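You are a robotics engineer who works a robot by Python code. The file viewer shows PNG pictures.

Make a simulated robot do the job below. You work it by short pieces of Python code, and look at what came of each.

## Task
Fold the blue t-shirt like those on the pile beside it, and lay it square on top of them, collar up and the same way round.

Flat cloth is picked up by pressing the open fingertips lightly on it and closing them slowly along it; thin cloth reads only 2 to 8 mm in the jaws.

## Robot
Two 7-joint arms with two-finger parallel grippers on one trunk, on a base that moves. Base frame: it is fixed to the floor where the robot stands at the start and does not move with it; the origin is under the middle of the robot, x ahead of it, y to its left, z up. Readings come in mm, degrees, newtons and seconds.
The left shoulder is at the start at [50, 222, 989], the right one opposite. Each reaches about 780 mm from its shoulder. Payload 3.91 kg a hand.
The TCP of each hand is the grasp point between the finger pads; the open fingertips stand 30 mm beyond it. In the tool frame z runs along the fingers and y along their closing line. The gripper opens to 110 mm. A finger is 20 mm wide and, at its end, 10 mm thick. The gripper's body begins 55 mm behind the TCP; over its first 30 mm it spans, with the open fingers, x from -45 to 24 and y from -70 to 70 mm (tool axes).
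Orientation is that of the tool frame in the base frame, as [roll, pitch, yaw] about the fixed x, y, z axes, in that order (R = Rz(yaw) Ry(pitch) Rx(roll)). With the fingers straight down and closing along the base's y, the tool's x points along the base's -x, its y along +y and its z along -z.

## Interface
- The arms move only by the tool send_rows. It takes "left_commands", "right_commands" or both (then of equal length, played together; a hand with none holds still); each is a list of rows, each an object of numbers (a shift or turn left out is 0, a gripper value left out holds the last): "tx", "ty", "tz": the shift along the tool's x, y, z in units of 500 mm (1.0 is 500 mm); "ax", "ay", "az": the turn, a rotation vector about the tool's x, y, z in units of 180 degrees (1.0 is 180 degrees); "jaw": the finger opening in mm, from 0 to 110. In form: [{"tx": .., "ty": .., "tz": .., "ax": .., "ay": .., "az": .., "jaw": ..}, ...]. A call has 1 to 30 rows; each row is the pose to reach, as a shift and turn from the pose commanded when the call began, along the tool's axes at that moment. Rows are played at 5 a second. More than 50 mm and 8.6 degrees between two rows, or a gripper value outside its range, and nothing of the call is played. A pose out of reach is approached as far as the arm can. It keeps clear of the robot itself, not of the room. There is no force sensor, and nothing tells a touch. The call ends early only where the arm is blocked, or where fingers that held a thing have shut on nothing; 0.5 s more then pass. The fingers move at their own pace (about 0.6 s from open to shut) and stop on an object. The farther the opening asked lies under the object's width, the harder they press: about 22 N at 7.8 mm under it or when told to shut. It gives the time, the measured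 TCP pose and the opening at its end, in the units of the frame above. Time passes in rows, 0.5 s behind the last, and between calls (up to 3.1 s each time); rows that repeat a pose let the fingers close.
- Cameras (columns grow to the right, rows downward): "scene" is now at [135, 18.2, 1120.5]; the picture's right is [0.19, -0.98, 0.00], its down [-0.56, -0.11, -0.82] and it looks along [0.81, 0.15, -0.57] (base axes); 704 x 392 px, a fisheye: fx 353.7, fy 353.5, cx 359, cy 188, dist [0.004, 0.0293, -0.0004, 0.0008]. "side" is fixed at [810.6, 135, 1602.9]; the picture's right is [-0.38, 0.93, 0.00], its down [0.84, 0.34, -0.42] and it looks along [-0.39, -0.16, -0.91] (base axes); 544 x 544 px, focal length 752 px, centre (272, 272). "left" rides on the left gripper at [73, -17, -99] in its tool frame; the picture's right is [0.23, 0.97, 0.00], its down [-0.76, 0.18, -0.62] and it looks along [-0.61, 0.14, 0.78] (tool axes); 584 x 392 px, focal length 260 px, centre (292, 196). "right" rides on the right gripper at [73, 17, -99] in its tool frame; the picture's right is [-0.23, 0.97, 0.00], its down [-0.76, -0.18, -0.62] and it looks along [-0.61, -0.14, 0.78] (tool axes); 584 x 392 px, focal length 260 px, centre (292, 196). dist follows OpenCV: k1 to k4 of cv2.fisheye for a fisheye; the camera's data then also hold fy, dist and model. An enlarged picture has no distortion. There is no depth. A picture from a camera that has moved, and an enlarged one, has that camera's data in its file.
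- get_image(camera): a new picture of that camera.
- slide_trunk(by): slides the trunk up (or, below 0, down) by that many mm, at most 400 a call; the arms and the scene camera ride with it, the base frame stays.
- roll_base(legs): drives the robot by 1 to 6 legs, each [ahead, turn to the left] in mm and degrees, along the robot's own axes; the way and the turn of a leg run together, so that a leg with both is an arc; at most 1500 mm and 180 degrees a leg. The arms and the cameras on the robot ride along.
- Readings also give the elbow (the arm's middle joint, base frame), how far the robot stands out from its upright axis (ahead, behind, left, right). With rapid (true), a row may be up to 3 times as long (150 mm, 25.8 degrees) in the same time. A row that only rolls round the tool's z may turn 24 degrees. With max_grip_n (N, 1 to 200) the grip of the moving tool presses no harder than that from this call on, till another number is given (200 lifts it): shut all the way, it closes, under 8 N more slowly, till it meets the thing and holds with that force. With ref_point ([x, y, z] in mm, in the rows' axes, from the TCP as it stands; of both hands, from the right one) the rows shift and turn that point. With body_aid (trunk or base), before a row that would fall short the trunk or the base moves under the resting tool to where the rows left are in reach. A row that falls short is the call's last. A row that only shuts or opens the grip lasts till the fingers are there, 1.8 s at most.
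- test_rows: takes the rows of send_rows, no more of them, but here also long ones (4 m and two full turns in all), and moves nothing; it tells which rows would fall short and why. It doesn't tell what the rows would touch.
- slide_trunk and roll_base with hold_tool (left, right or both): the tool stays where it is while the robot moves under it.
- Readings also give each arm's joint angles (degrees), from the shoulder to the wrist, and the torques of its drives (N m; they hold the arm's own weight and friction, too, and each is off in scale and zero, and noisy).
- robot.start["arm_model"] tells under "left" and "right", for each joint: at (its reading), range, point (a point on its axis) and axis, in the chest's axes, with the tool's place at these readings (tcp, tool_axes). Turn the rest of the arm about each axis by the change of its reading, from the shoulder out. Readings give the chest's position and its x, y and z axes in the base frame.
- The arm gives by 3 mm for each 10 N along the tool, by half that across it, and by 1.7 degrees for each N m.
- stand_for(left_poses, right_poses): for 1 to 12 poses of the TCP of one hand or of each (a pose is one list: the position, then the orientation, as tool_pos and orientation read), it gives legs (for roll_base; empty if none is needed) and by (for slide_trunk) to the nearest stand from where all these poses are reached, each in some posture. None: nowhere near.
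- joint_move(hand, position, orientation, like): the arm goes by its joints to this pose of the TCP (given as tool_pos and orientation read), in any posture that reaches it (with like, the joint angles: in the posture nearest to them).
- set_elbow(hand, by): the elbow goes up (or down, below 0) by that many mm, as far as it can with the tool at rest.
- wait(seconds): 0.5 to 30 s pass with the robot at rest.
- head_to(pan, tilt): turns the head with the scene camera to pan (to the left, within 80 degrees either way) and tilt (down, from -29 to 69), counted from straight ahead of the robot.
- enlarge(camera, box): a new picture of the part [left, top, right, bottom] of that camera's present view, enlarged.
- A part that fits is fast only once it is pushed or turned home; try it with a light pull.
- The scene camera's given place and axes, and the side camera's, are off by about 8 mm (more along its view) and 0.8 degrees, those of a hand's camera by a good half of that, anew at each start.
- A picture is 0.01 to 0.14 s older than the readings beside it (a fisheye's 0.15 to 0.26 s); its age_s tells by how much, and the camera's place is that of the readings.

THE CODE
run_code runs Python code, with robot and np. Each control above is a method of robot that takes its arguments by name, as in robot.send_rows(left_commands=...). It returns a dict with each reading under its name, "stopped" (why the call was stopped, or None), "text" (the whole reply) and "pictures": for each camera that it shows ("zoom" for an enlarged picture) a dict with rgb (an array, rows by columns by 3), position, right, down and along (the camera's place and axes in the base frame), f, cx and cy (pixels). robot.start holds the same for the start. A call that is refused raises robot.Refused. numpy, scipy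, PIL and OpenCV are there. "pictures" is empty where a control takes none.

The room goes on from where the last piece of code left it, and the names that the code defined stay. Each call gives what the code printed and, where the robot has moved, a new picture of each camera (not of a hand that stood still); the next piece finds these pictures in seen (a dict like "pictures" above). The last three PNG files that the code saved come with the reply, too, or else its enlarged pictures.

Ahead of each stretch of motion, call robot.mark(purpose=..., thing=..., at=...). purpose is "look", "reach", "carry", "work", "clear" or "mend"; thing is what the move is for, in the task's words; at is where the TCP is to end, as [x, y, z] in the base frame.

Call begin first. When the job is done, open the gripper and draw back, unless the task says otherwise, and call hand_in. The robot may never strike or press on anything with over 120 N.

Request:
begin()

```text
The code runs in /workdir/runs/start0.
t: 0.0
left_tool_pos: [500.0, 244.2, 1096.5]
left_orientation: [179.9, 0.2, -180.0]
left_width: 110.0
left_joint angles: [139.7, 23.9, -128.4, 54.3, -46.8, 106.0, -159.0]
left_joint torques: [13.77, -2.73, 3.92, -3.86, -0.06, -0.3, 0.12]
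left_elbow: [239.0, 329.0, 1193.0]
right_tool_pos: [392.9, -92.5, 1059.1]
right_orientation: [179.9, 0.0, -180.0]
right_width: 110.0
right_joint angles: [138.6, 24.9, -106.1, 87.9, -46.9, 98.3, -120.1]
right_joint torques: [10.19, -0.04, 4.62, -3.36, 0.06, 0.06, 0.03]
right_elbow: [238.0, -330.0, 1194.0]
trunk travel left (down, up): [-231.0, 252.0]
robot x, y, heading: [0.0, 2.2, 0.2]
stands out: [540.0, 290.0, 400.0, 400.0]
chest position: [-0.0, 0.0, 988.8]
chest axes: [[1.0, 0.0, 0.0], [0.0, 1.0, 0.0], [0.0, 0.0, 1.0]]
head pan, tilt: [10.8, 34.8]
at 0 s; pictures: scene, right, left, side
```

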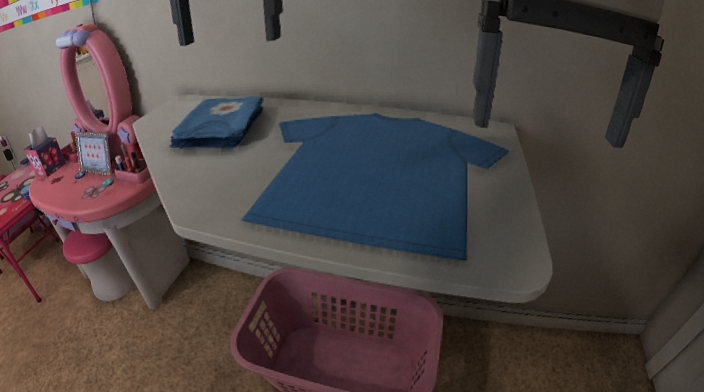

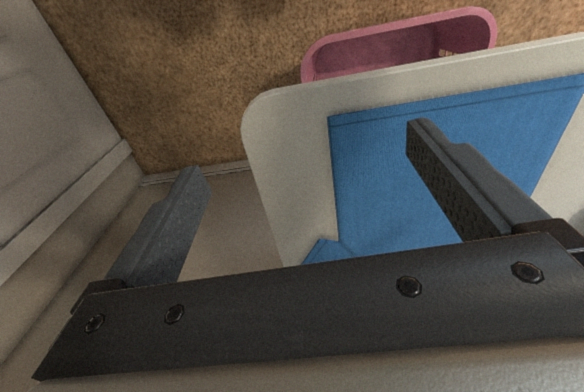

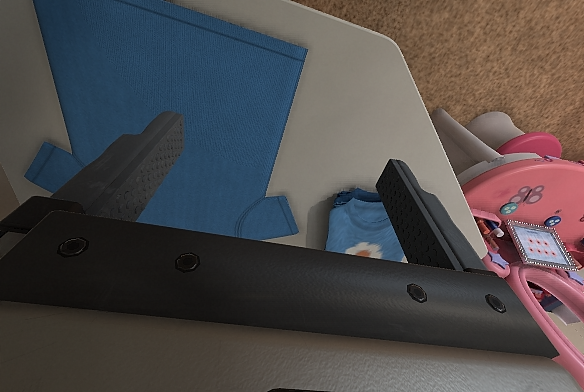

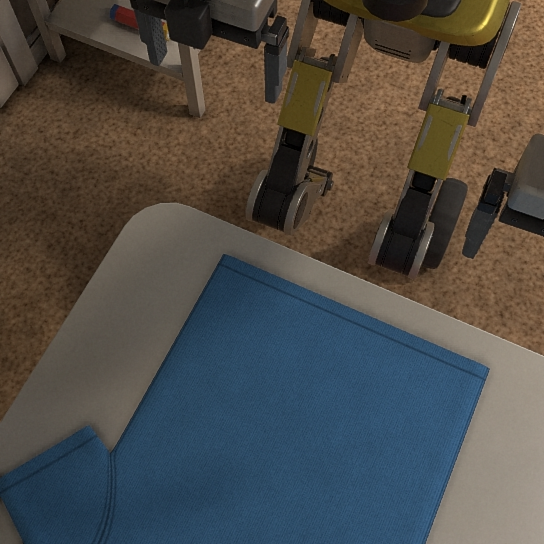

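```python
import json
print(robot.start.keys())
for k,v in robot.start['pictures'].items():
    print(k,{a:(b if a!='rgb' else b.shape) for a,b in v.items()})
print(robot.start['arm_model'])
r=robot.enlarge(camera='scene',box=[155,80,285,165])
z1=r['pictures']['zoom']
print({a:(b if a!='rgb' else b.shape) for a,b in z1.items()})
r=robot.enlarge(camera='scene',box=[230,90,530,280])
z2=r['pictures']['zoom']
r=robot.enlarge(camera='left',box=[300,170,430,280])
z3=r['pictures']['zoom']
print(r['text'])
```

```text
dict_keys(['stopped', 'text', 't', 'left_tool_pos', 'left_orientation', 'left_width', 'left_joint angles', 'left_joint torques', 'left_elbow', 'right_tool_pos', 'right_orientation', 'right_width', 'right_joint angles', 'right_joint torques', 'right_elbow', 'trunk travel left (down, up)', 'robot x, y, heading', 'stands out', 'chest position', 'chest axes', 'head pan, tilt', 'pictures', 'arm_model'])
scene {'position': array([ 135. ,   18.2, 1120.5]), 'right': array([ 0.188 , -0.9822,  0.    ]), 'down': array([-0.5601, -0.1072, -0.8215]), 'along': array([ 0.8068,  0.1545, -0.5703]), 'f': 353.7, 'cx': 359.0, 'cy': 188.0, 'fy': 353.5, 'dist': array([ 0.004 ,  0.0293, -0.0004,  0.0008]), 'model': 'fisheye', 'age_s': 0.176, 'rgb': (392, 704, 3)}
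right {'position': array([ 319.4,  -75.3, 1158.4]), 'right': array([0.228 , 0.9737, 0.0016]), 'down': array([ 0.7616, -0.1794,  0.6227]), 'along': array([ 0.6066, -0.1407, -0.7825]), 'f': 259.6, 'cx': 292.0, 'cy': 196.0, 'age_s': 0.041, 'rgb': (392, 584, 3)}
left {'position': array([ 426.9,  227.6, 1194.8]), 'right': array([-2.273e-01,  9.738e-01,  3.000e-04]), 'down': array([0.7595, 0.1771, 0.626 ]), 'along': array([ 0.6095,  0.1425, -0.7799]), 'f': 259.6, 'cx': 292.0, 'cy': 196.0, 'age_s': 0.043, 'rgb': (392, 584, 3)}
side {'position': array([ 810.6,  135. , 1602.9]), 'right': array([-0.3754,  0.9269,  0.    ]), 'down': array([ 0.8426,  0.3412, -0.4167]), 'along': array([-0.3863, -0.1564, -0.909 ]), 'f': 752.1, 'cx': 272.0, 'cy': 272.0, 'age_s': 0.061, 'rgb': (544, 544, 3)}
{'left': {'at': [139.73, 23.91, -128.38, 54.29, -46.8, 105.97, -158.96], 'range': [[-66.0, 170.0], [-23.0, 147.0], [-147.0, 147.0], [2.0, 144.0], [-164.0, 164.0], [-115.0, 115.0], [-172.0, 172.0]], 'point': [[50.0, 157.8, 0.0], [50.0, 222.2, 0.0], [102.8, 258.4, 62.3], [239.4, 328.5, 204.4], [323.7, 311.6, 243.2], [499.3, 244.0, 297.7], [499.5, 244.1, 242.7]], 'axis': [[0.0, -1.0, 0.0], [-0.763, 0.0, 0.6464], [-0.5909, -0.4053, -0.6975], [0.4355, 0.5676, -0.6987], [-0.8963, 0.3454, -0.2781], [0.3589, 0.9334, 0.0022], [-0.0037, -0.0009, 1.0]], 'slides': [False, False, False, False, False, False, False], 'tcp': [500.0, 244.2, 107.7], 'tool_axes': [[-1.0, -0.0001, -0.0037], [-0.0001, 1.0, 0.0009], [0.0037, 0.0009, -1.0]]}, 'right': {'at': [138.63, 24.89, -106.11, 87.86, -46.87, 98.27, -120.14], 'range': [[-66.0, 170.0], [-23.0, 147.0], [-147.0, 147.0], [2.0, 144.0], [-164.0, 164.0], [-115.0, 115.0], [-172.0, 172.0]], 'point': [[50.0, -157.8, 0.0], [50.0, -222.2, 0.0], [103.5, -259.8, 60.8], [237.9, -330.0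, 205.0], [295.4, -260.3, 231.9], [392.9, -92.8, 260.3], [392.9, -92.7, 205.3]], 'axis': [[0.0, -1.0, 0.0], [0.7504, 0.0, -0.661], [0.5996, -0.4208, 0.6808], [-0.6437, 0.2518, 0.7226], [0.4975, 0.8552, 0.1452], [-0.8644, 0.5028, 0.0008], [0.0, 0.0016, -1.0]], 'slides': [False, False, False, False, False, False, False], 'tcp': [392.9, -92.5, 70.3], 'tool_axes': [[-1.0, 0.0008, 0.0], [0.0008, 1.0, 0.0016], [0.0, 0.0016, -1.0]]}}
{'position': array([ 135. ,   18.2, 1120.5]), 'right': array([ 0.188 , -0.9822,  0.    ]), 'down': array([-0.5601, -0.1072, -0.8215]), 'along': array([ 0.8068,  0.1545, -0.5703]), 'f': 1541.8, 'cx': 1031.7, 'cy': 676.0, 'age_s': 0.176, 'rgb': (704, 704, 3)}
3.56 times; it has an f, cx and cy of its own
at 0 s; pictures: 002_zoom.png, 003_zoom.png, 004_zoom.png
```

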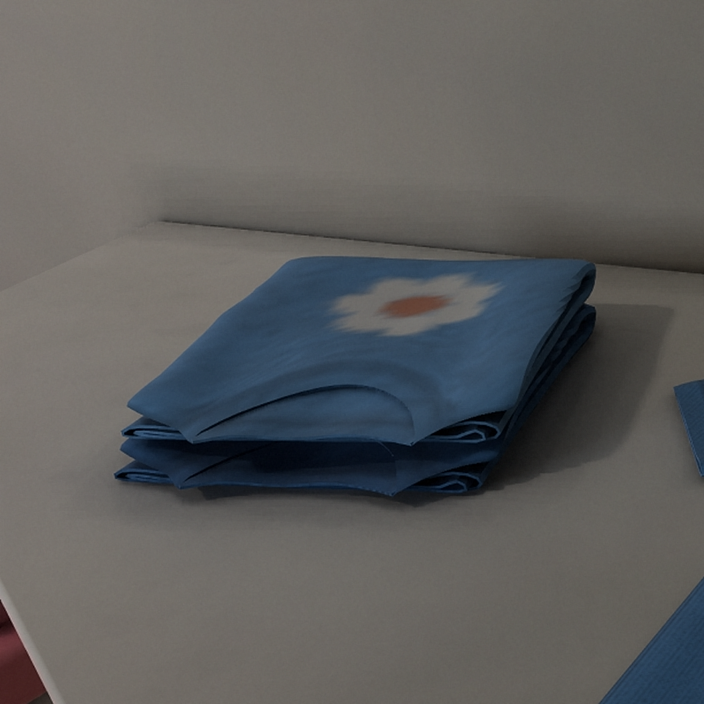

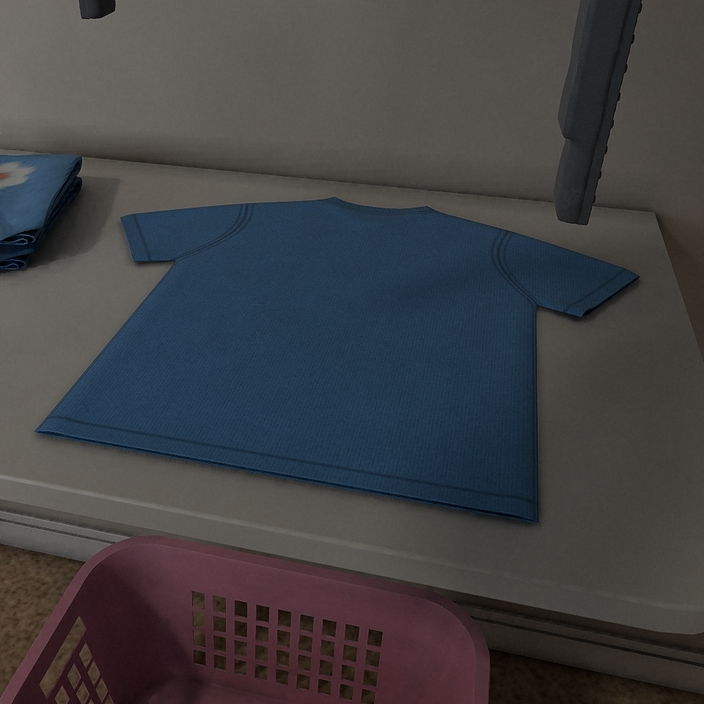

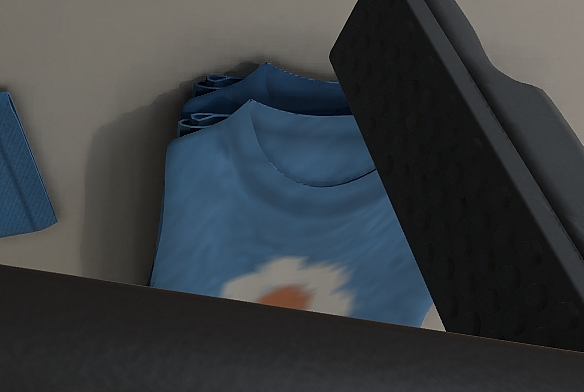

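```python
from PIL import Image, ImageDraw
import cv2
from scipy.spatial.transform import Rotation as Rot
def ray(p,u,v):
    if p.get('model')=='fisheye':
        K=np.array([[p['f'],0,p['cx']],[0,p['fy'],p['cy']],[0,0,1.]])
        x,y=cv2.fisheye.undistortPoints(np.array([[[u,v]]],float),K,np.array(p['dist'],float))[0,0]
    else:
        x=(u-p['cx'])/p['f'];y=(v-p['cy'])/p['f']
    d=x*np.array(p['right'])+y*np.array(p['down'])+np.array(p['along'])
    return d/np.linalg.norm(d)
def onz(p,u,v,z):
    d=ray(p,u,v);o=np.array(p['position'],float)
    return o+d*(z-o[2])/d[2]
def proj(p,X):
    X=np.atleast_2d(np.array(X,float))-p['position']
    c=np.stack([X@p['right'],X@p['down'],X@p['along']],1)
    if p.get('model')=='fisheye':
        r=np.hypot(c[:,0],c[:,1]);th=np.arctan2(r,c[:,2]);k=p['dist']
        td=th*(1+k[0]*th**2+k[1]*th**4+k[2]*th**6+k[3]*th**8)
        s=td/np.maximum(r,1e-9)
        return np.stack([p['f']*c[:,0]*s+p['cx'],p['fy']*c[:,1]*s+p['cy']],1)
    return np.stack([p['f']*c[:,0]/c[:,2]+p['cx'],p['f']*c[:,1]/c[:,2]+p['cy']],1)
def tri(*obs):
    A=np.zeros((3,3));b=np.zeros(3)
    for p,u,v in obs:
        d=ray(p,u,v);M=np.eye(3)-np.outer(d,d);A+=M;b+=M@np.array(p['position'])
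    X=np.linalg.solve(A,b)
    res=[np.linalg.norm(np.cross(X-p['position'],ray(p,u,v))) for p,u,v in obs]
    return X.round(1),np.round(res,1)
def ortho(p,z,x0,x1,y0,y1,s=1.0,gain=1.5,grid=50):
    H=int((x1-x0)*s);W=int((y1-y0)*s)
    xs=x1-(np.arange(H)+.5)/s;ys=y1-(np.arange(W)+.5)/s
    X,Y=np.meshgrid(xs,ys,indexing='ij')
    uv=proj(p,np.stack([X.ravel(),Y.ravel(),np.full(X.size,z)],1)).astype(np.float32)
    im=cv2.remap(np.ascontiguousarray(p['rgb']),uv[:,0].reshape(H,W),uv[:,1].reshape(H,W),cv2.INTER_CUBIC)
    im=np.clip(im.astype(float)*gain,0,255).astype(np.uint8)
    I=Image.fromarray(im);d=ImageDraw.Draw(I,'RGBA')
    if grid:
        for x in range(int(np.ceil(x0/grid))*grid,int(x1),grid):
            d.line([(0,(x1-x)*s),(W,(x1-x)*s)],fill=(255,255,0,70));d.text((2,(x1-x)*s),str(x),fill=(255,255,0,255))
        for y in range(int(np.ceil(y0/grid))*grid,int(y1),grid):
            d.line([((y1-y)*s,0),((y1-y)*s,H)],fill=(255,255,0,70));d.text(((y1-y)*s+2,2),str(y),fill=(255,255,0,255))
    return I
S=robot.start['pictures']
print('hem R',tri((z2,539,521),(S['side'],224,254),(S['right'],328,116)))
print('hem L',tri((z2,35,431),(S['side'],489,368),(S['left'],307,48)))
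print('slv R low',tri((z2,581,317),(S['side'],91,426),(S['right'],321,238),(S['left'],46,141)))
print('slv L low',tri((z2,135,262),(S['left'],286,196)))
print('slv L up',tri((z2,121,217),(S['left'],299,232)))
print('pile collarR',tri((z1,412,445),(z3,251,100)))
print('pile collarR low',tri((z1,394,495),(z3,267,63)))
def bright(p,name,g=2.0):
    Image.fromarray(np.clip(p['rgb'].astype(float)*g,0,255).astype(np.uint8)).save(name)
r=robot.enlarge(camera='scene',box=[215,90,275,150]);z4=r['pictures']['zoom'];bright(z4,'a.png',2.4)
r=robot.enlarge(camera='scene',box=[165,110,235,160]);z5=r['pictures']['zoom'];bright(z5,'b.png',2.4)
```

```text
hem R (array([467.1, -61.7, 794.2]), array([3.6, 4.4, 5.7]))
hem L (array([484.6, 263.6, 791.9]), array([0.3, 1.6, 1.4]))
slv R low (array([ 709.3, -113.6,  800.8]), array([10.2,  2.1,  7.8,  8.8]))
slv L low (array([752. , 293.3, 780. ]), array([2.5, 2.5]))
slv L up (array([848. , 345.2, 780.6]), array([2.9, 2.9]))
pile collarR (array([708.7, 415.8, 805.8]), array([0.2, 0.2]))
pile collarR low (array([697.1, 424.1, 785.3]), array([0.3, 0.3]))
at 0 s; pictures: a.png, b.png
```

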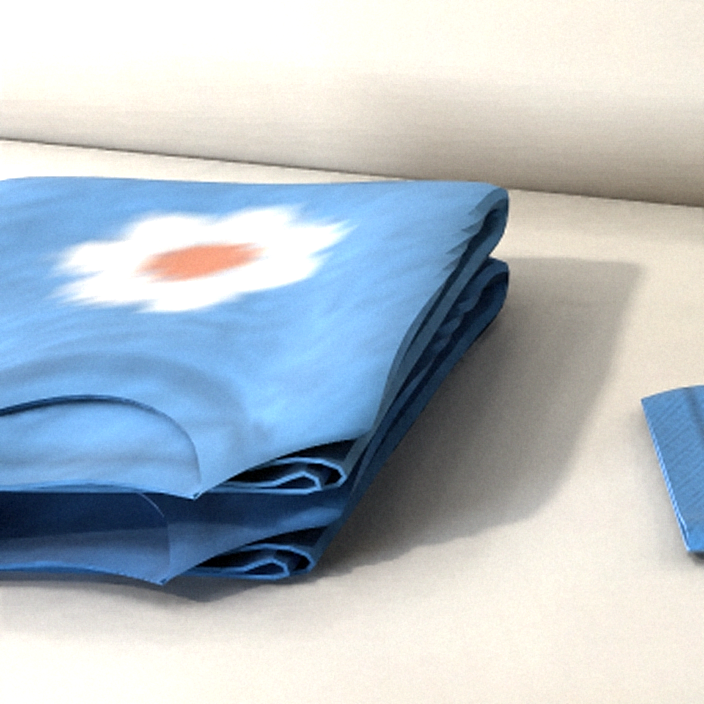

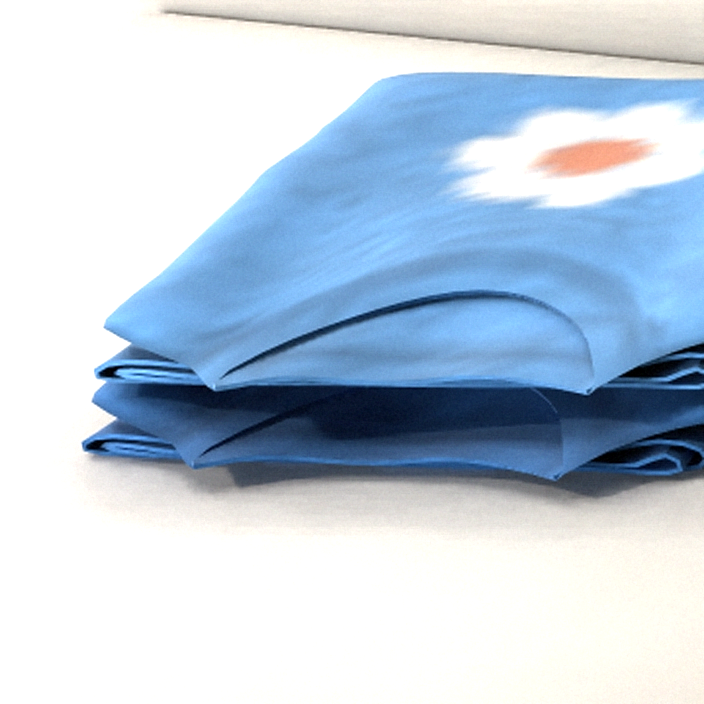

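```python
r=robot.enlarge(camera='scene',box=[120,40,560,330]);z6=r['pictures']['zoom']
ortho(z6,790,380,1000,-280,720,1.1,1.6).save('a.png')
ortho(S['left'],790,380,1000,-280,720,1.1,1.3).save('b.png')
ortho(S['side'],790,380,1000,-280,720,1.1,1.3).save('c.png')
```

```text
at 0 s; pictures: a.png, b.png, c.png
```

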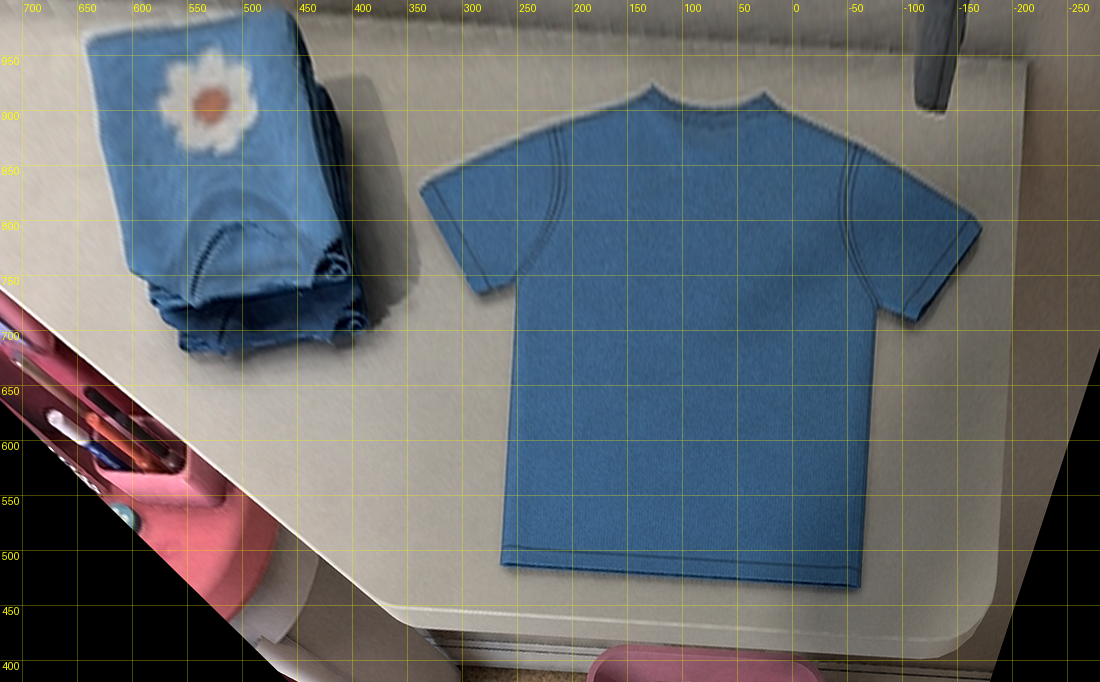

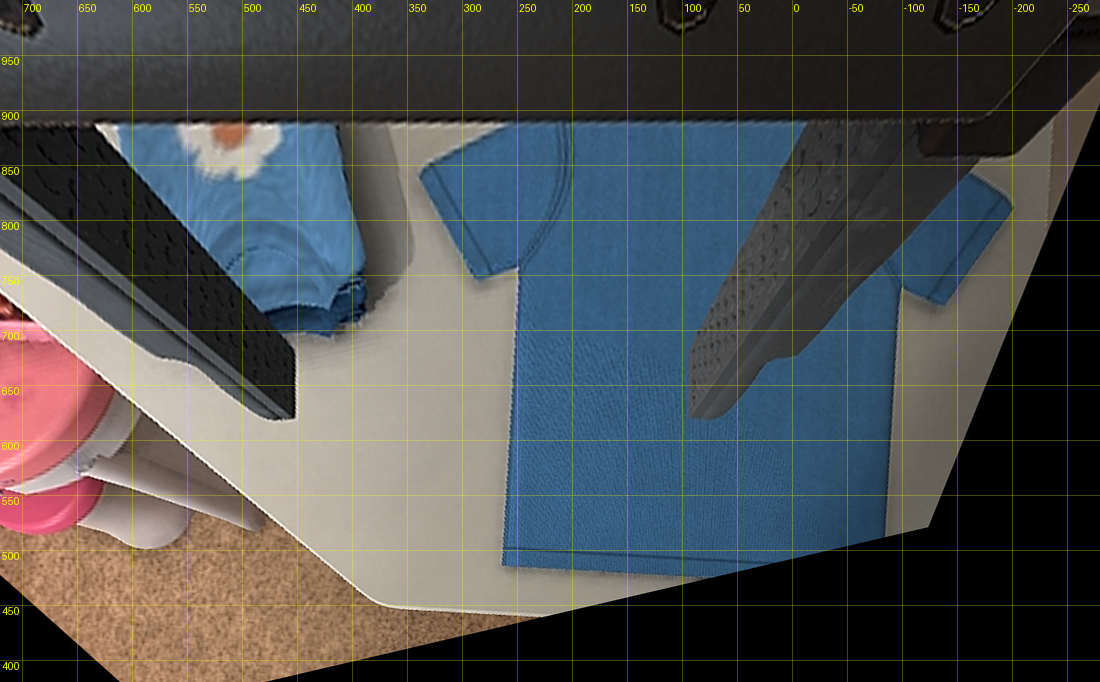

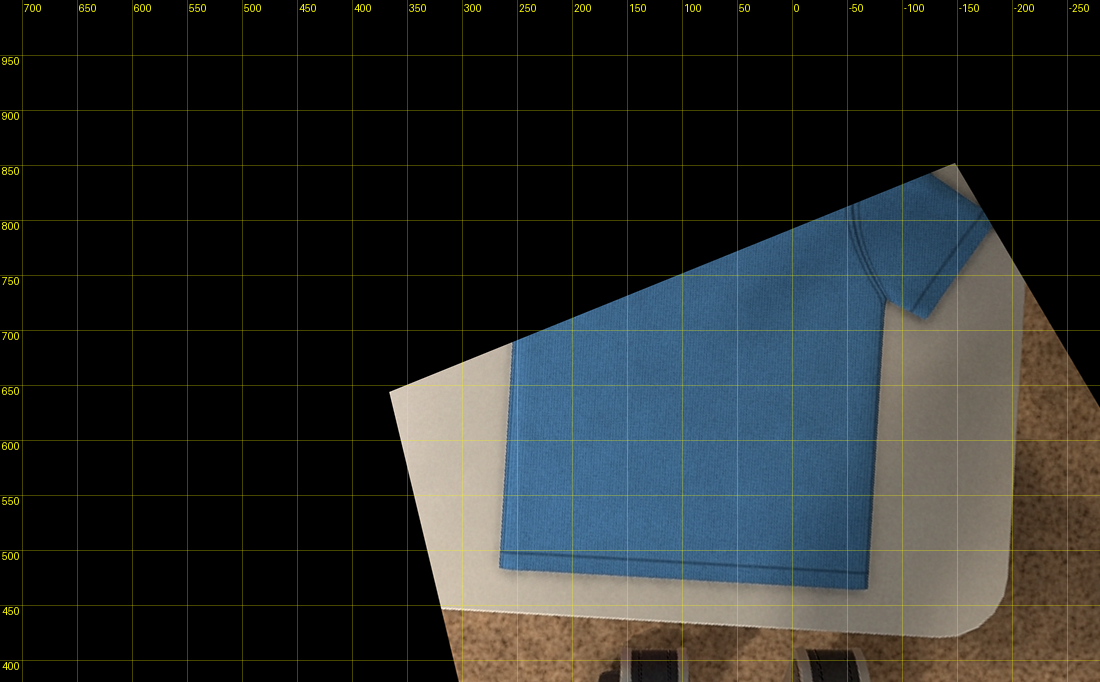

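```python
def zoomat(cam,pic,X,half=30):
    u,v=proj(pic,X)[0]
    H,W=pic['rgb'].shape[:2]
    l=int(np.clip(u-half,0,W-2*half));t=int(np.clip(v-half,0,H-2*half))
    return robot.enlarge(camera=cam,box=[l,t,l+2*half,t+2*half])['pictures']['zoom']
feat={'hemR':[467,-66,790],'hemL':[485,264,790],'pitR':[728,-84,790],'slvRlo':[712,-120,790],'slvRup':[797,-182,790],'pitL':[750,250,790],'slvLlo':[740,284,790],'slvLup':[835,338,790]}
Z={}
def montage(cam,names,fn,half=30):
    tiles=[]
    for n in names:
        z=zoomat(cam,S[cam],feat[n],half);Z[cam,n]=z
        uv=proj(z,feat[n])[0];H,W=z['rgb'].shape[:2]
        im=Image.fromarray(z['rgb']).resize((int(W*350/max(W,H)),int(H*350/max(W,H))),Image.LANCZOS)
        a=np.array(im).astype(float);a=np.clip(a*200/np.percentile(a,99),0,255).astype(np.uint8)
        im=Image.fromarray(a);ImageDraw.Draw(im).text((3,3),f'{cam} {n} {W}x{H}',fill=(255,0,0))
        tiles.append(im)
    M=Image.new('RGB',(350*3,350*((len(tiles)+2)//3)))
    for i,t in enumerate(tiles):M.paste(t,(350*(i%3),350*(i//3)))
    M.save(fn)
montage('scene',list(feat),'a.png',20)
montage('left',['hemL','pitR','slvRlo','slvRup','pitL','slvLlo','slvLup'],'b.png',25)
montage('side',['hemR','hemL','pitR','slvRlo','slvRup'],'c.png',30)
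```

```text
at 0 s; pictures: a.png, b.png, c.png
```

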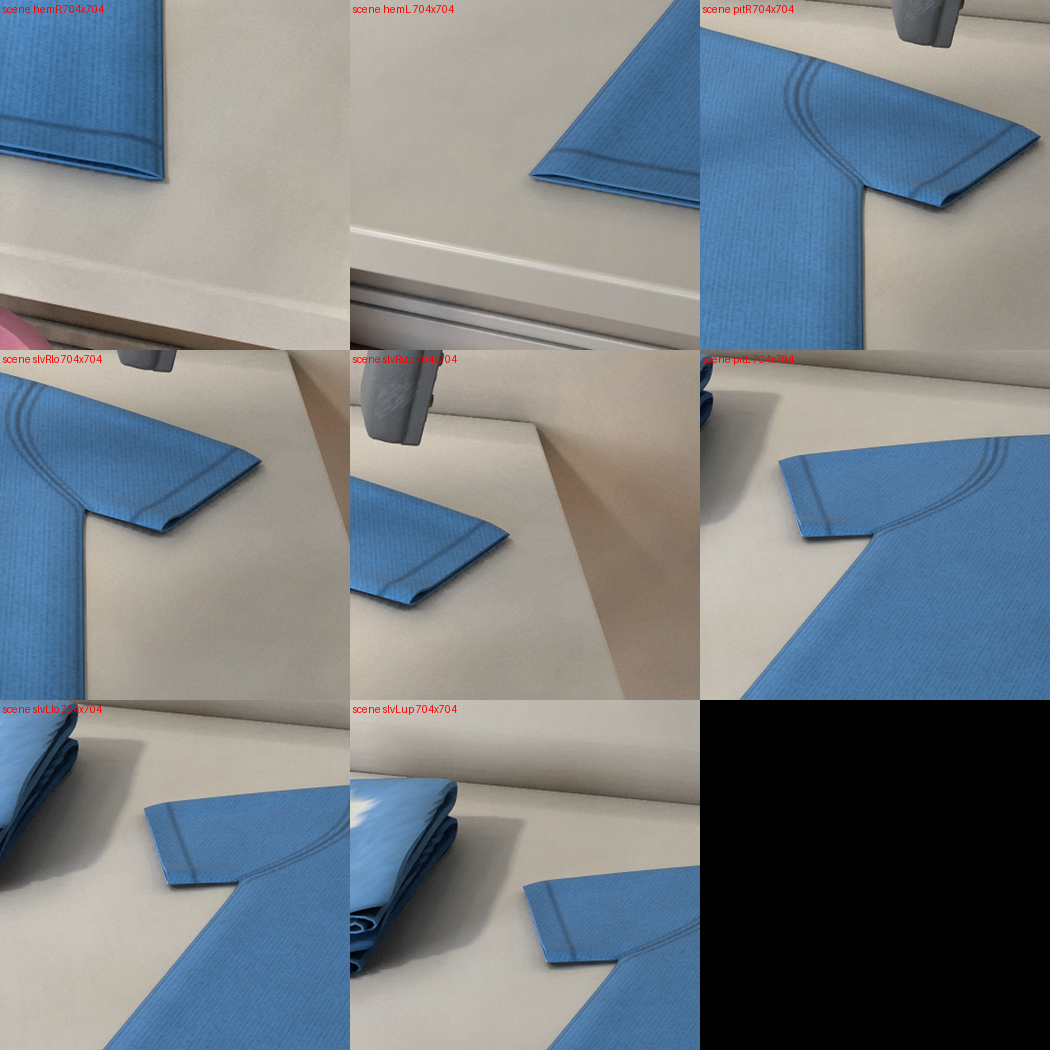

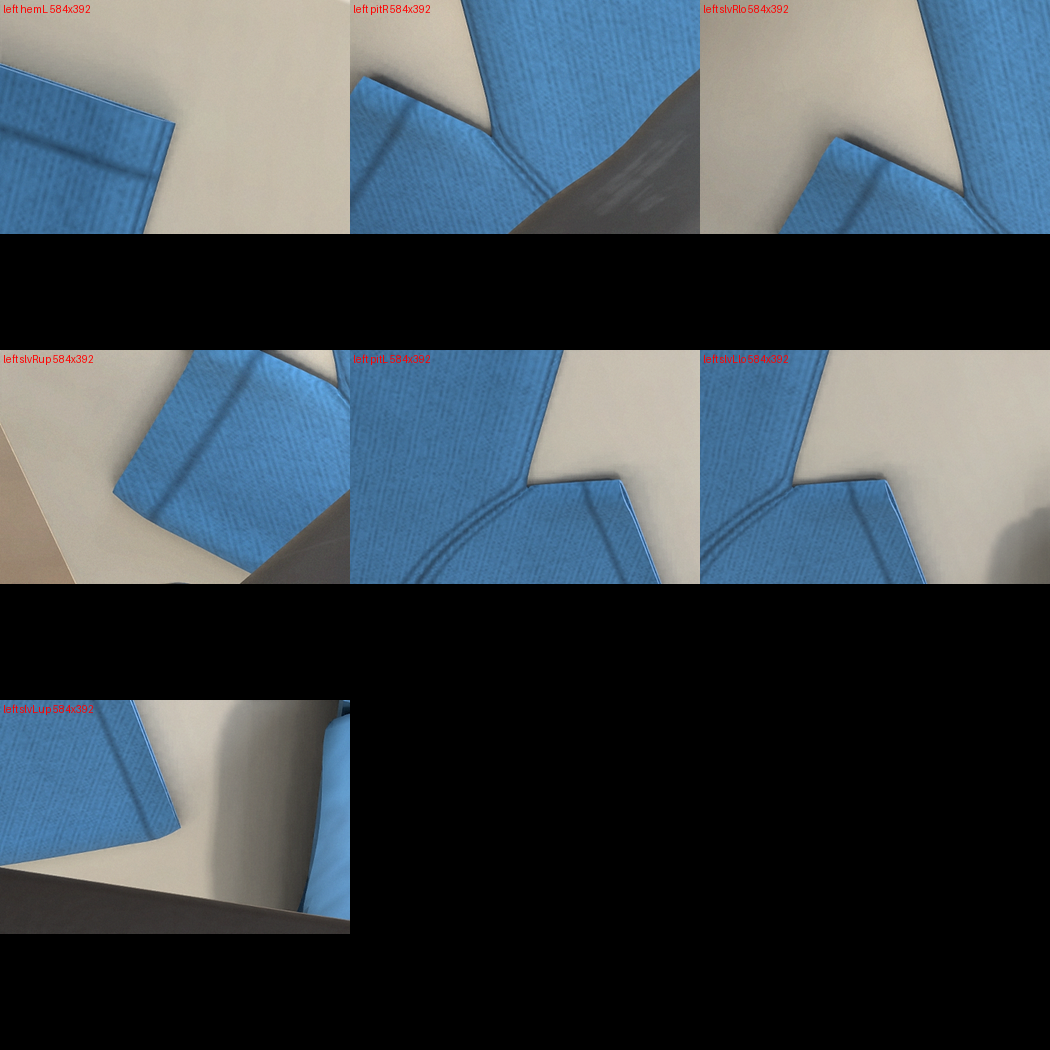

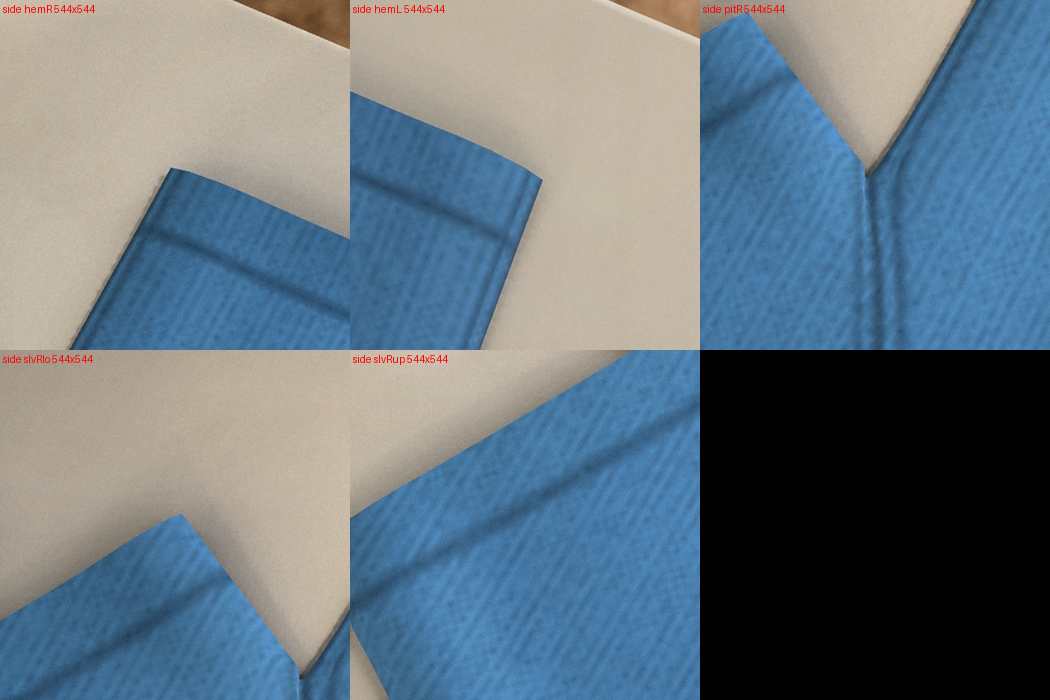

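```python
def Rof(o): return Rot.from_euler('xyz',o,degrees=True).as_matrix()
st=robot.start
def toolpt(st,h,p): return np.array(st[h+'_tool_pos'])+Rof(st[h+'_orientation'])@np.array(p,float)
for h in ['left','right']:
    for s in (1,-1): feat[f'{h}{s}']=toolpt(st,h,[0,57*s,27])
def montage2(items,fn,T=350):
    tiles=[]
    for cam,n,half in items:
        z=zoomat(cam,S[cam],feat[n],half);Z[cam,n]=z
        H,W=z['rgb'].shape[:2];k=T/max(W,H)
        im=Image.fromarray(z['rgb']).resize((int(W*k),int(H*k)),Image.LANCZOS)
        a=np.array(im).astype(float);a=(np.clip(a/np.percentile(a,99),0,1)**0.6*255).astype(np.uint8)
        im=Image.fromarray(a);d=ImageDraw.Draw(im);d.text((3,3),f'{cam} {n} {W}x{H}',fill=(255,0,0))
        if n[:4] in('left','righ'):
            h=n.rstrip('-1');s=int(n[len(h):])
            for x in(-10,10):
                for y in (55,65):
                    u,v=proj(z,toolpt(st,h,[x,y*s,30]))[0]*k
                    d.ellipse([u-2,v-2,u+2,v+2],fill=(255,0,0) if y==55 else (0,255,0))
        tiles.append(im)
    M=Image.new('RGB',(T*3,T*((len(tiles)+2)//3)))
    for i,t in enumerate(tiles):M.paste(t,(T*(i%3),T*(i//3)))
    M.save(fn)
montage2([('right','hemR',25),('right','slvRlo',25),('right','right1',30),('right','right-1',30),('left','left1',30),('left','left-1',30)],'a.png')
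montage2([('scene','right1',20),('scene','right-1',20),('scene','left1',20),('scene','left-1',20),('side','right1',30),('side','right-1',30),('side','left-1',30)],'b.png')
```

```text
at 0 s; pictures: a.png, b.png
```

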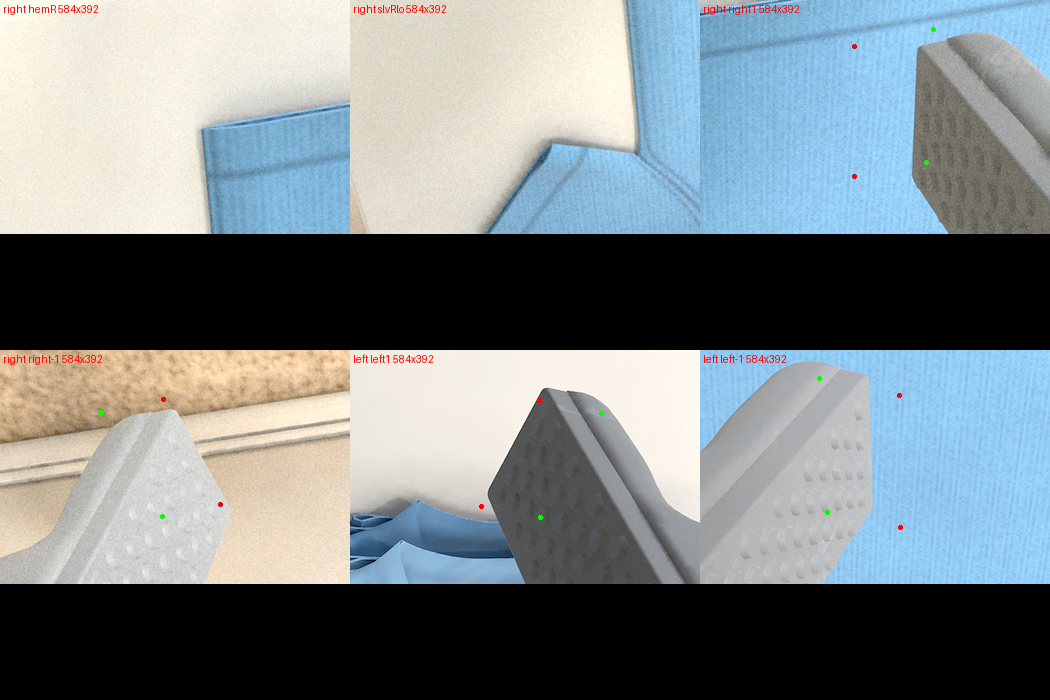

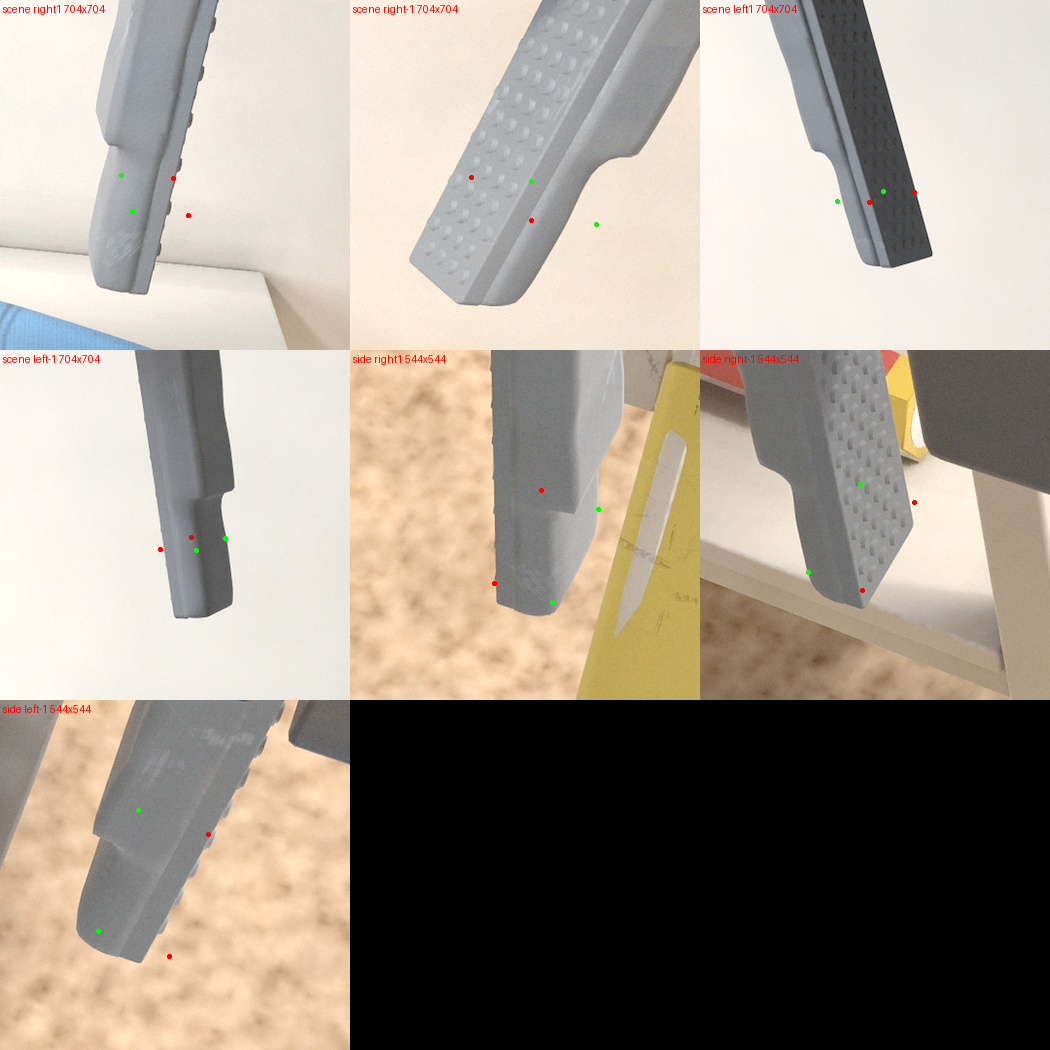

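```python
from scipy.optimize import least_squares
obs=[]
def add(cam,tile,name,u,v,T=350):
    z=Z[cam,tile];k=max(z['rgb'].shape[:2])/T
    obs.append((cam,z,name,u*k,v*k))
for n,(u,v) in dict(hemR=(164,180),hemL=(179,175),pitR=(163,185),slvRlo=(163,181),slvRup=(160,185),pitL=(173,185),slvLlo=(168,184),slvLup=(173,186)).items(): add('scene',n,n,u,v)
for n,(u,v) in dict(hemL=(175,123),pitR=(143,134),slvRlo=(136,137),slvRup=(112,142),pitL=(177,135),slvLlo=(186,129),slvLup=(181,127)).items(): add('left',n,n,u,v)
for n,(u,v) in dict(hemR=(171,168),hemL=(193,180),pitR=(167,177),slvRlo=(182,164)).items(): add('side',n,n,u,v)
add('right','hemR','hemR',202,128);add('right','slvRlo','slvRlo',202,144);add('right','slvRlo','pitR',288,154)
for cam,h,s,x,u,v in [('right','right',1,1,218,46),('right','right',1,-1,212,177),('right','right',-1,1,176,59),('right','right',-1,-1,231,161),
  ('left','left',1,1,195,37),('left','left',1,-1,138,144),('left','left',-1,1,168,25),('left','left',-1,-1,172,157),
  ('scene','right',1,1,147,294),('scene','right',-1,1,110,304),('scene','right',-1,-1,59,261),('scene','left',1,1,192,268),('scene','left',1,-1,233,255),('scene','left',-1,1,175,268),
  ('side','right',1,-1,147,253),('side','right',-1,-1,163,259),('side','right',-1,1,213,174),('side','left',-1,-1,141,263)]:
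    add(cam,f'{h}{s}',(h,s,x),u,v)
obs+= [('scene',z1,'pc1',412,445),('left',z3,'pc1',251,100),('scene',z1,'pc2',394,495),('left',z3,'pc2',267,63)]
cams=['scene','side','left','right']
names=['hemR','hemL','pitR','slvRlo','slvRup','pitL','slvLlo','slvLup','pc1','pc2']
feat['pc1']=[708,416,806];feat['pc2']=[697,424,785]
def corr(p,c):
    A=np.stack([p['right'],p['down'],p['along']],1)
    q=dict(p);q['position']=np.array(p['position'])+A@c[:3]
    B=A@Rot.from_rotvec(np.radians(c[3:6])).as_matrix()
    q['right'],q['down'],q['along']=B.T
    return q
def unpack(x):
    C={c:x[6*i:6*i+6] for i,c in enumerate(cams)}
    P={n:x[24+3*i:27+3*i] for i,n in enumerate(names)}
    return C,P,x[24+3*len(names):]
def resid(x,det=False):
    C,P,e=unpack(x);r=[]
    for cam,z,n,u,v in obs:
        q=corr(z,C[cam])
        X=P[n] if isinstance(n,str) else toolpt(st,n[0],[n[2]*(10+e[1]),n[1]*(55+e[2]),30+e[3]])+(e[4:7] if n[0]=='left' else e[7:10])
        d=(X-q['position'])@q['along']
        err=(proj(q,X)[0]-[u,v])/q['f']*d
        if det: print(cam,n,err.round(1))
        r+=list(err/(0.7 if isinstance(n,str) else 0.35))
    for c in cams:
        sp,sr=(6,.6) if c in('scene','side') else (3.5,.35)
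        r+=list(C[c][:3]/sp)+list(C[c][3:]/sr)
    for n in names[:8]: r.append((P[n][2]-e[0])/1.2)
    r+=list(e[1:4]/1.0)+list(e[4:]/0.7)
    return np.array(r)
x0=np.r_[np.zeros(24),np.concatenate([feat[n] for n in names]),790,np.zeros(9)]
sol=least_squares(resid,x0);C,P,e=unpack(sol.x);resid(sol.x,True)
print({k:v.round(2) for k,v in C.items()});print({k:v.round(1) for k,v in P.items()});print(e.round(2))
cov=np.linalg.inv(sol.jac.T@sol.jac);print('sd z',np.sqrt(cov[54,54]),sol.cost)
```

```text
scene hemR [-0.1 -0.1]
scene hemL [-0.1 -0.1]
scene pitR [0.4 0.2]
scene slvRlo [-0.7  0. ]
scene slvRup [ 0.1 -0.1]
scene pitL [ 0.1 -0.3]
scene slvLlo [0.1 0.2]
scene slvLup [0.1 0.3]
left hemL [ 0.1 -0.2]
left pitR [-0.2  0.5]
left slvRlo [ 0.  -0.4]
left slvRup [ 0.1 -0.1]
left pitL [ 0.1 -0.2]
left slvLlo [0.1 0.1]
left slvLup [0.1 0.1]
side hemR [ 0.2 -0.2]
side hemL [-0.2  0.1]
side pitR [ 0.6 -0.1]
side slvRlo [-0.6  0.1]
right hemR [-0.2  0.1]
right slvRlo [-0.2 -0.1]
right pitR [0.1 0.2]
right ('right', 1, 1) [-0.1 -0. ]
right ('right', 1, -1) [ 0. -0.]
right ('right', -1, 1) [-0.  -0.1]
right ('right', -1, -1) [0.2 0.1]
left ('left', 1, 1) [-0.   0.1]
left ('left', 1, -1) [-0.  -0.1]
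left ('left', -1, 1) [ 0. -0.]
left ('left', -1, -1) [-0.  0.]
scene ('right', 1, 1) [-0.   0.1]
scene ('right', -1, 1) [-0.1  0.1]
scene ('right', -1, -1) [ 0.1 -0.2]
scene ('left', 1, 1) [-0.  -0.1]
scene ('left', 1, -1) [0.1 0.1]
scene ('left', -1, 1) [-0.  0.]
side ('right', 1, -1) [0.1 0. ]
side ('right', -1, -1) [-0.1 -0.1]
side ('right', -1, 1) [-0.1  0.1]
side ('left', -1, -1) [ 0.1 -0. ]
scene pc1 [ 0.1 -0. ]
left pc1 [ 0.1 -0. ]
scene pc2 [-0.3  0.1]
left pc2 [-0.3  0.1]
{'scene': array([  1.92, -12.79, -13.4 ,  -0.07,  -0.07,  -0.17]), 'side': array([ 3.74,  0.88, -5.7 ,  0.21, -0.21, -0.11]), 'left': array([0.42, 1.49, 4.09, 0.04, 0.27, 0.16]), 'right': array([-3.19, -2.27,  5.88, -0.34, -0.41, -0.07])}
{'hemR': array([467.4, -66.1, 802.3]), 'hemL': array([486.6, 266.1, 802.8]), 'pitR': array([729. , -82.4, 801.7]), 'slvRlo': array([ 711.3, -117.1,  803.9]), 'slvRup': array([ 797.3, -178.4,  802.9]), 'pitL': array([747.3, 252.9, 802.4]), 'slvLlo': array([735.5, 289.5, 803.1]), 'slvLup': array([827.7, 340.4, 803.3]), 'pc1': array([693.9, 407.2, 828.4]), 'pc2': array([684.1, 416.1, 807.3])}
[ 8.028e+02 -4.000e-01  8.900e-01 -4.000e-02 -2.100e-01 -2.000e-01
 -1.200e-01  4.000e-02  2.700e-01  1.400e-01]
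sd z 1.807770478799529 15.605363222887627
at 0 s; pictures: none, as the robot has not moved
```

```python
def cc(cam,p): return corr(p,C[cam])
ortho(cc('scene',z6),803,380,1000,-280,720,1.1,1.6).save('a.png')
r=robot.enlarge(camera='scene',box=[160,75,275,165]);z7=r['pictures']['zoom']
Image.fromarray(z7['rgb']).resize((1056,1056),Image.LANCZOS).point(lambda v:min(255,int(v*1.5))).save('b.png')
ortho(cc('scene',z7),835,640,960,330,650,3,1.5,grid=20).save('c.png')
```

```text
at 0 s; pictures: a.png, b.png, c.png
```

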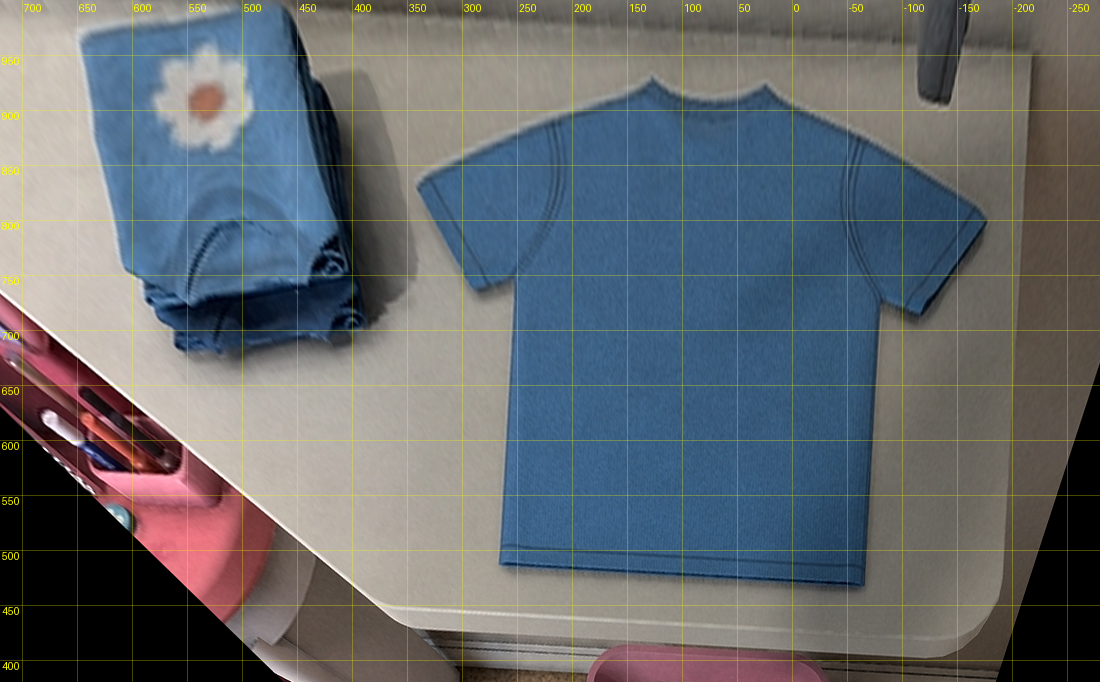

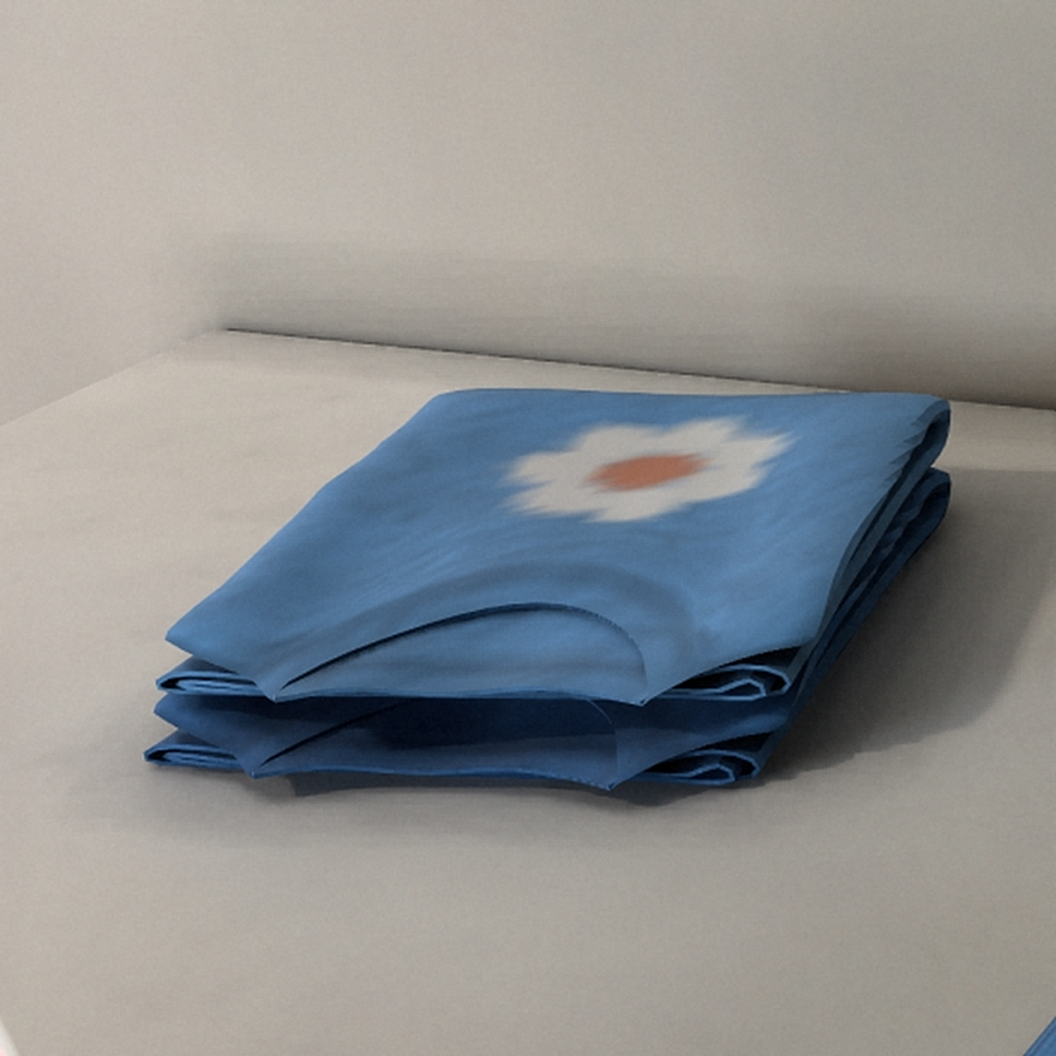

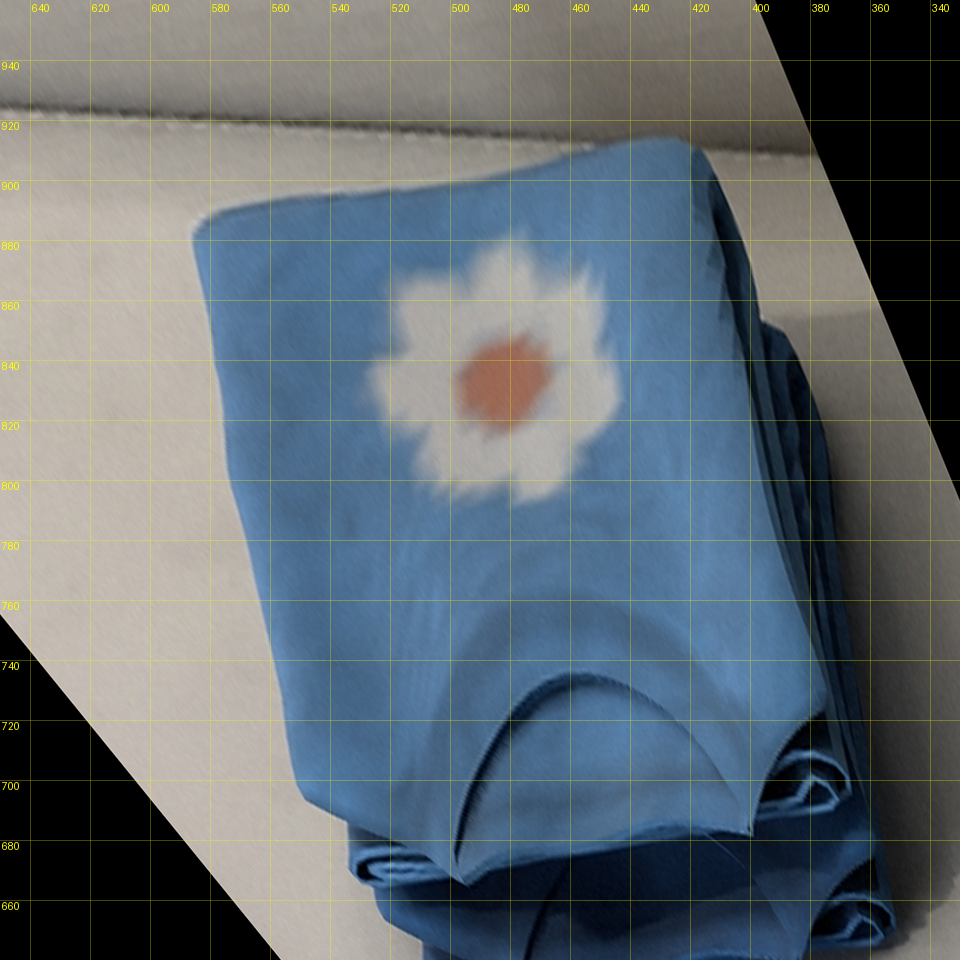

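```python
sc=cc('scene',S['scene']);sd=cc('side',S['side']);rc=cc('right',S['right']);lc=cc('left',S['left'])
for z in (0,80,150): print('wheel',z,onz(sd,275,231,z).round(),onz(sd,402,277,z).round())
for z in (200,250,300,350):
    print(z,'basket right cam',[onz(rc,u,v,z).round()[:2] for u,v in[(303,60),(325,34),(400,18),(475,6),(496,20)]],'scene',[onz(sc,u,v,z).round()[:2] for u,v in[(232,345),(245,372),(280,269),(440,300),(436,385)]])
print('table far',[onz(sc,u,v,800).round() for u,v in [(514,123),(400,109),(300,98),(177,95)]])
print('table left',[onz(sc,u,v,800).round() for u,v in [(134,124),(174,224)]])
print(robot.stand_for(left_poses=[[490,-50,830,180,0,180],[810,310,830,180,0,180],[880,140,830,180,0,180]],right_poses=[[770,-150,830,180,0,180],[505,250,830,180,0,180],[880,10,830,180,0,180]]))
r=robot.enlarge(camera='side',box=[220,0,520,300])
r=robot.enlarge(camera='right',box=[280,0,520,160])
```

```text
wheel 0 [  21. -180.    0.] [ 21. 142.   0.]
wheel 80 [  60. -164.   80.] [ 61. 142.  80.]
wheel 150 [  95. -150.  150.] [ 95. 142. 150.]
200 basket right cam [array([511., -91.]), array([455.,  -9.]), array([467., 218.]), array([488., 433.]), array([539., 502.])] scene [array([564., 490.]), array([490., 415.]), array([902., 452.]), array([ 871., -115.]), array([ 562., -119.])]
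250 basket right cam [array([501., -91.]), array([448., -13.]), array([459., 203.]), array([479., 406.]), array([528., 471.])] scene [array([541., 465.]), array([471., 394.]), array([861., 429.]), array([ 831., -108.]), array([ 539., -112.])]
300 basket right cam [array([491., -90.]), array([441., -16.]), array([451., 187.]), array([470., 379.]), array([516., 441.])] scene [array([518., 439.]), array([452., 373.]), array([820., 406.]), array([ 792., -101.]), array([ 516., -104.])]
350 basket right cam [array([481., -89.]), array([434., -20.]), array([444., 171.]), array([461., 352.]), array([505., 410.])] scene [array([495., 414.]), array([433., 351.]), array([779., 382.]), array([753., -94.]), array([493., -97.])]
table far [array([ 969., -223.,  800.]), array([976.,  73., 800.]), array([1007.,  352.,  800.]), array([1016.,  791.,  800.])]
table left [array([796., 785., 800.]), array([454., 377., 800.])]
{'stopped': None, 'text': 'legs: None\nby: None', 'legs': None, 'by': None, 'pictures': {}}
at 0 s; pictures: scene, side, 043_zoom.png, 044_zoom.png
```

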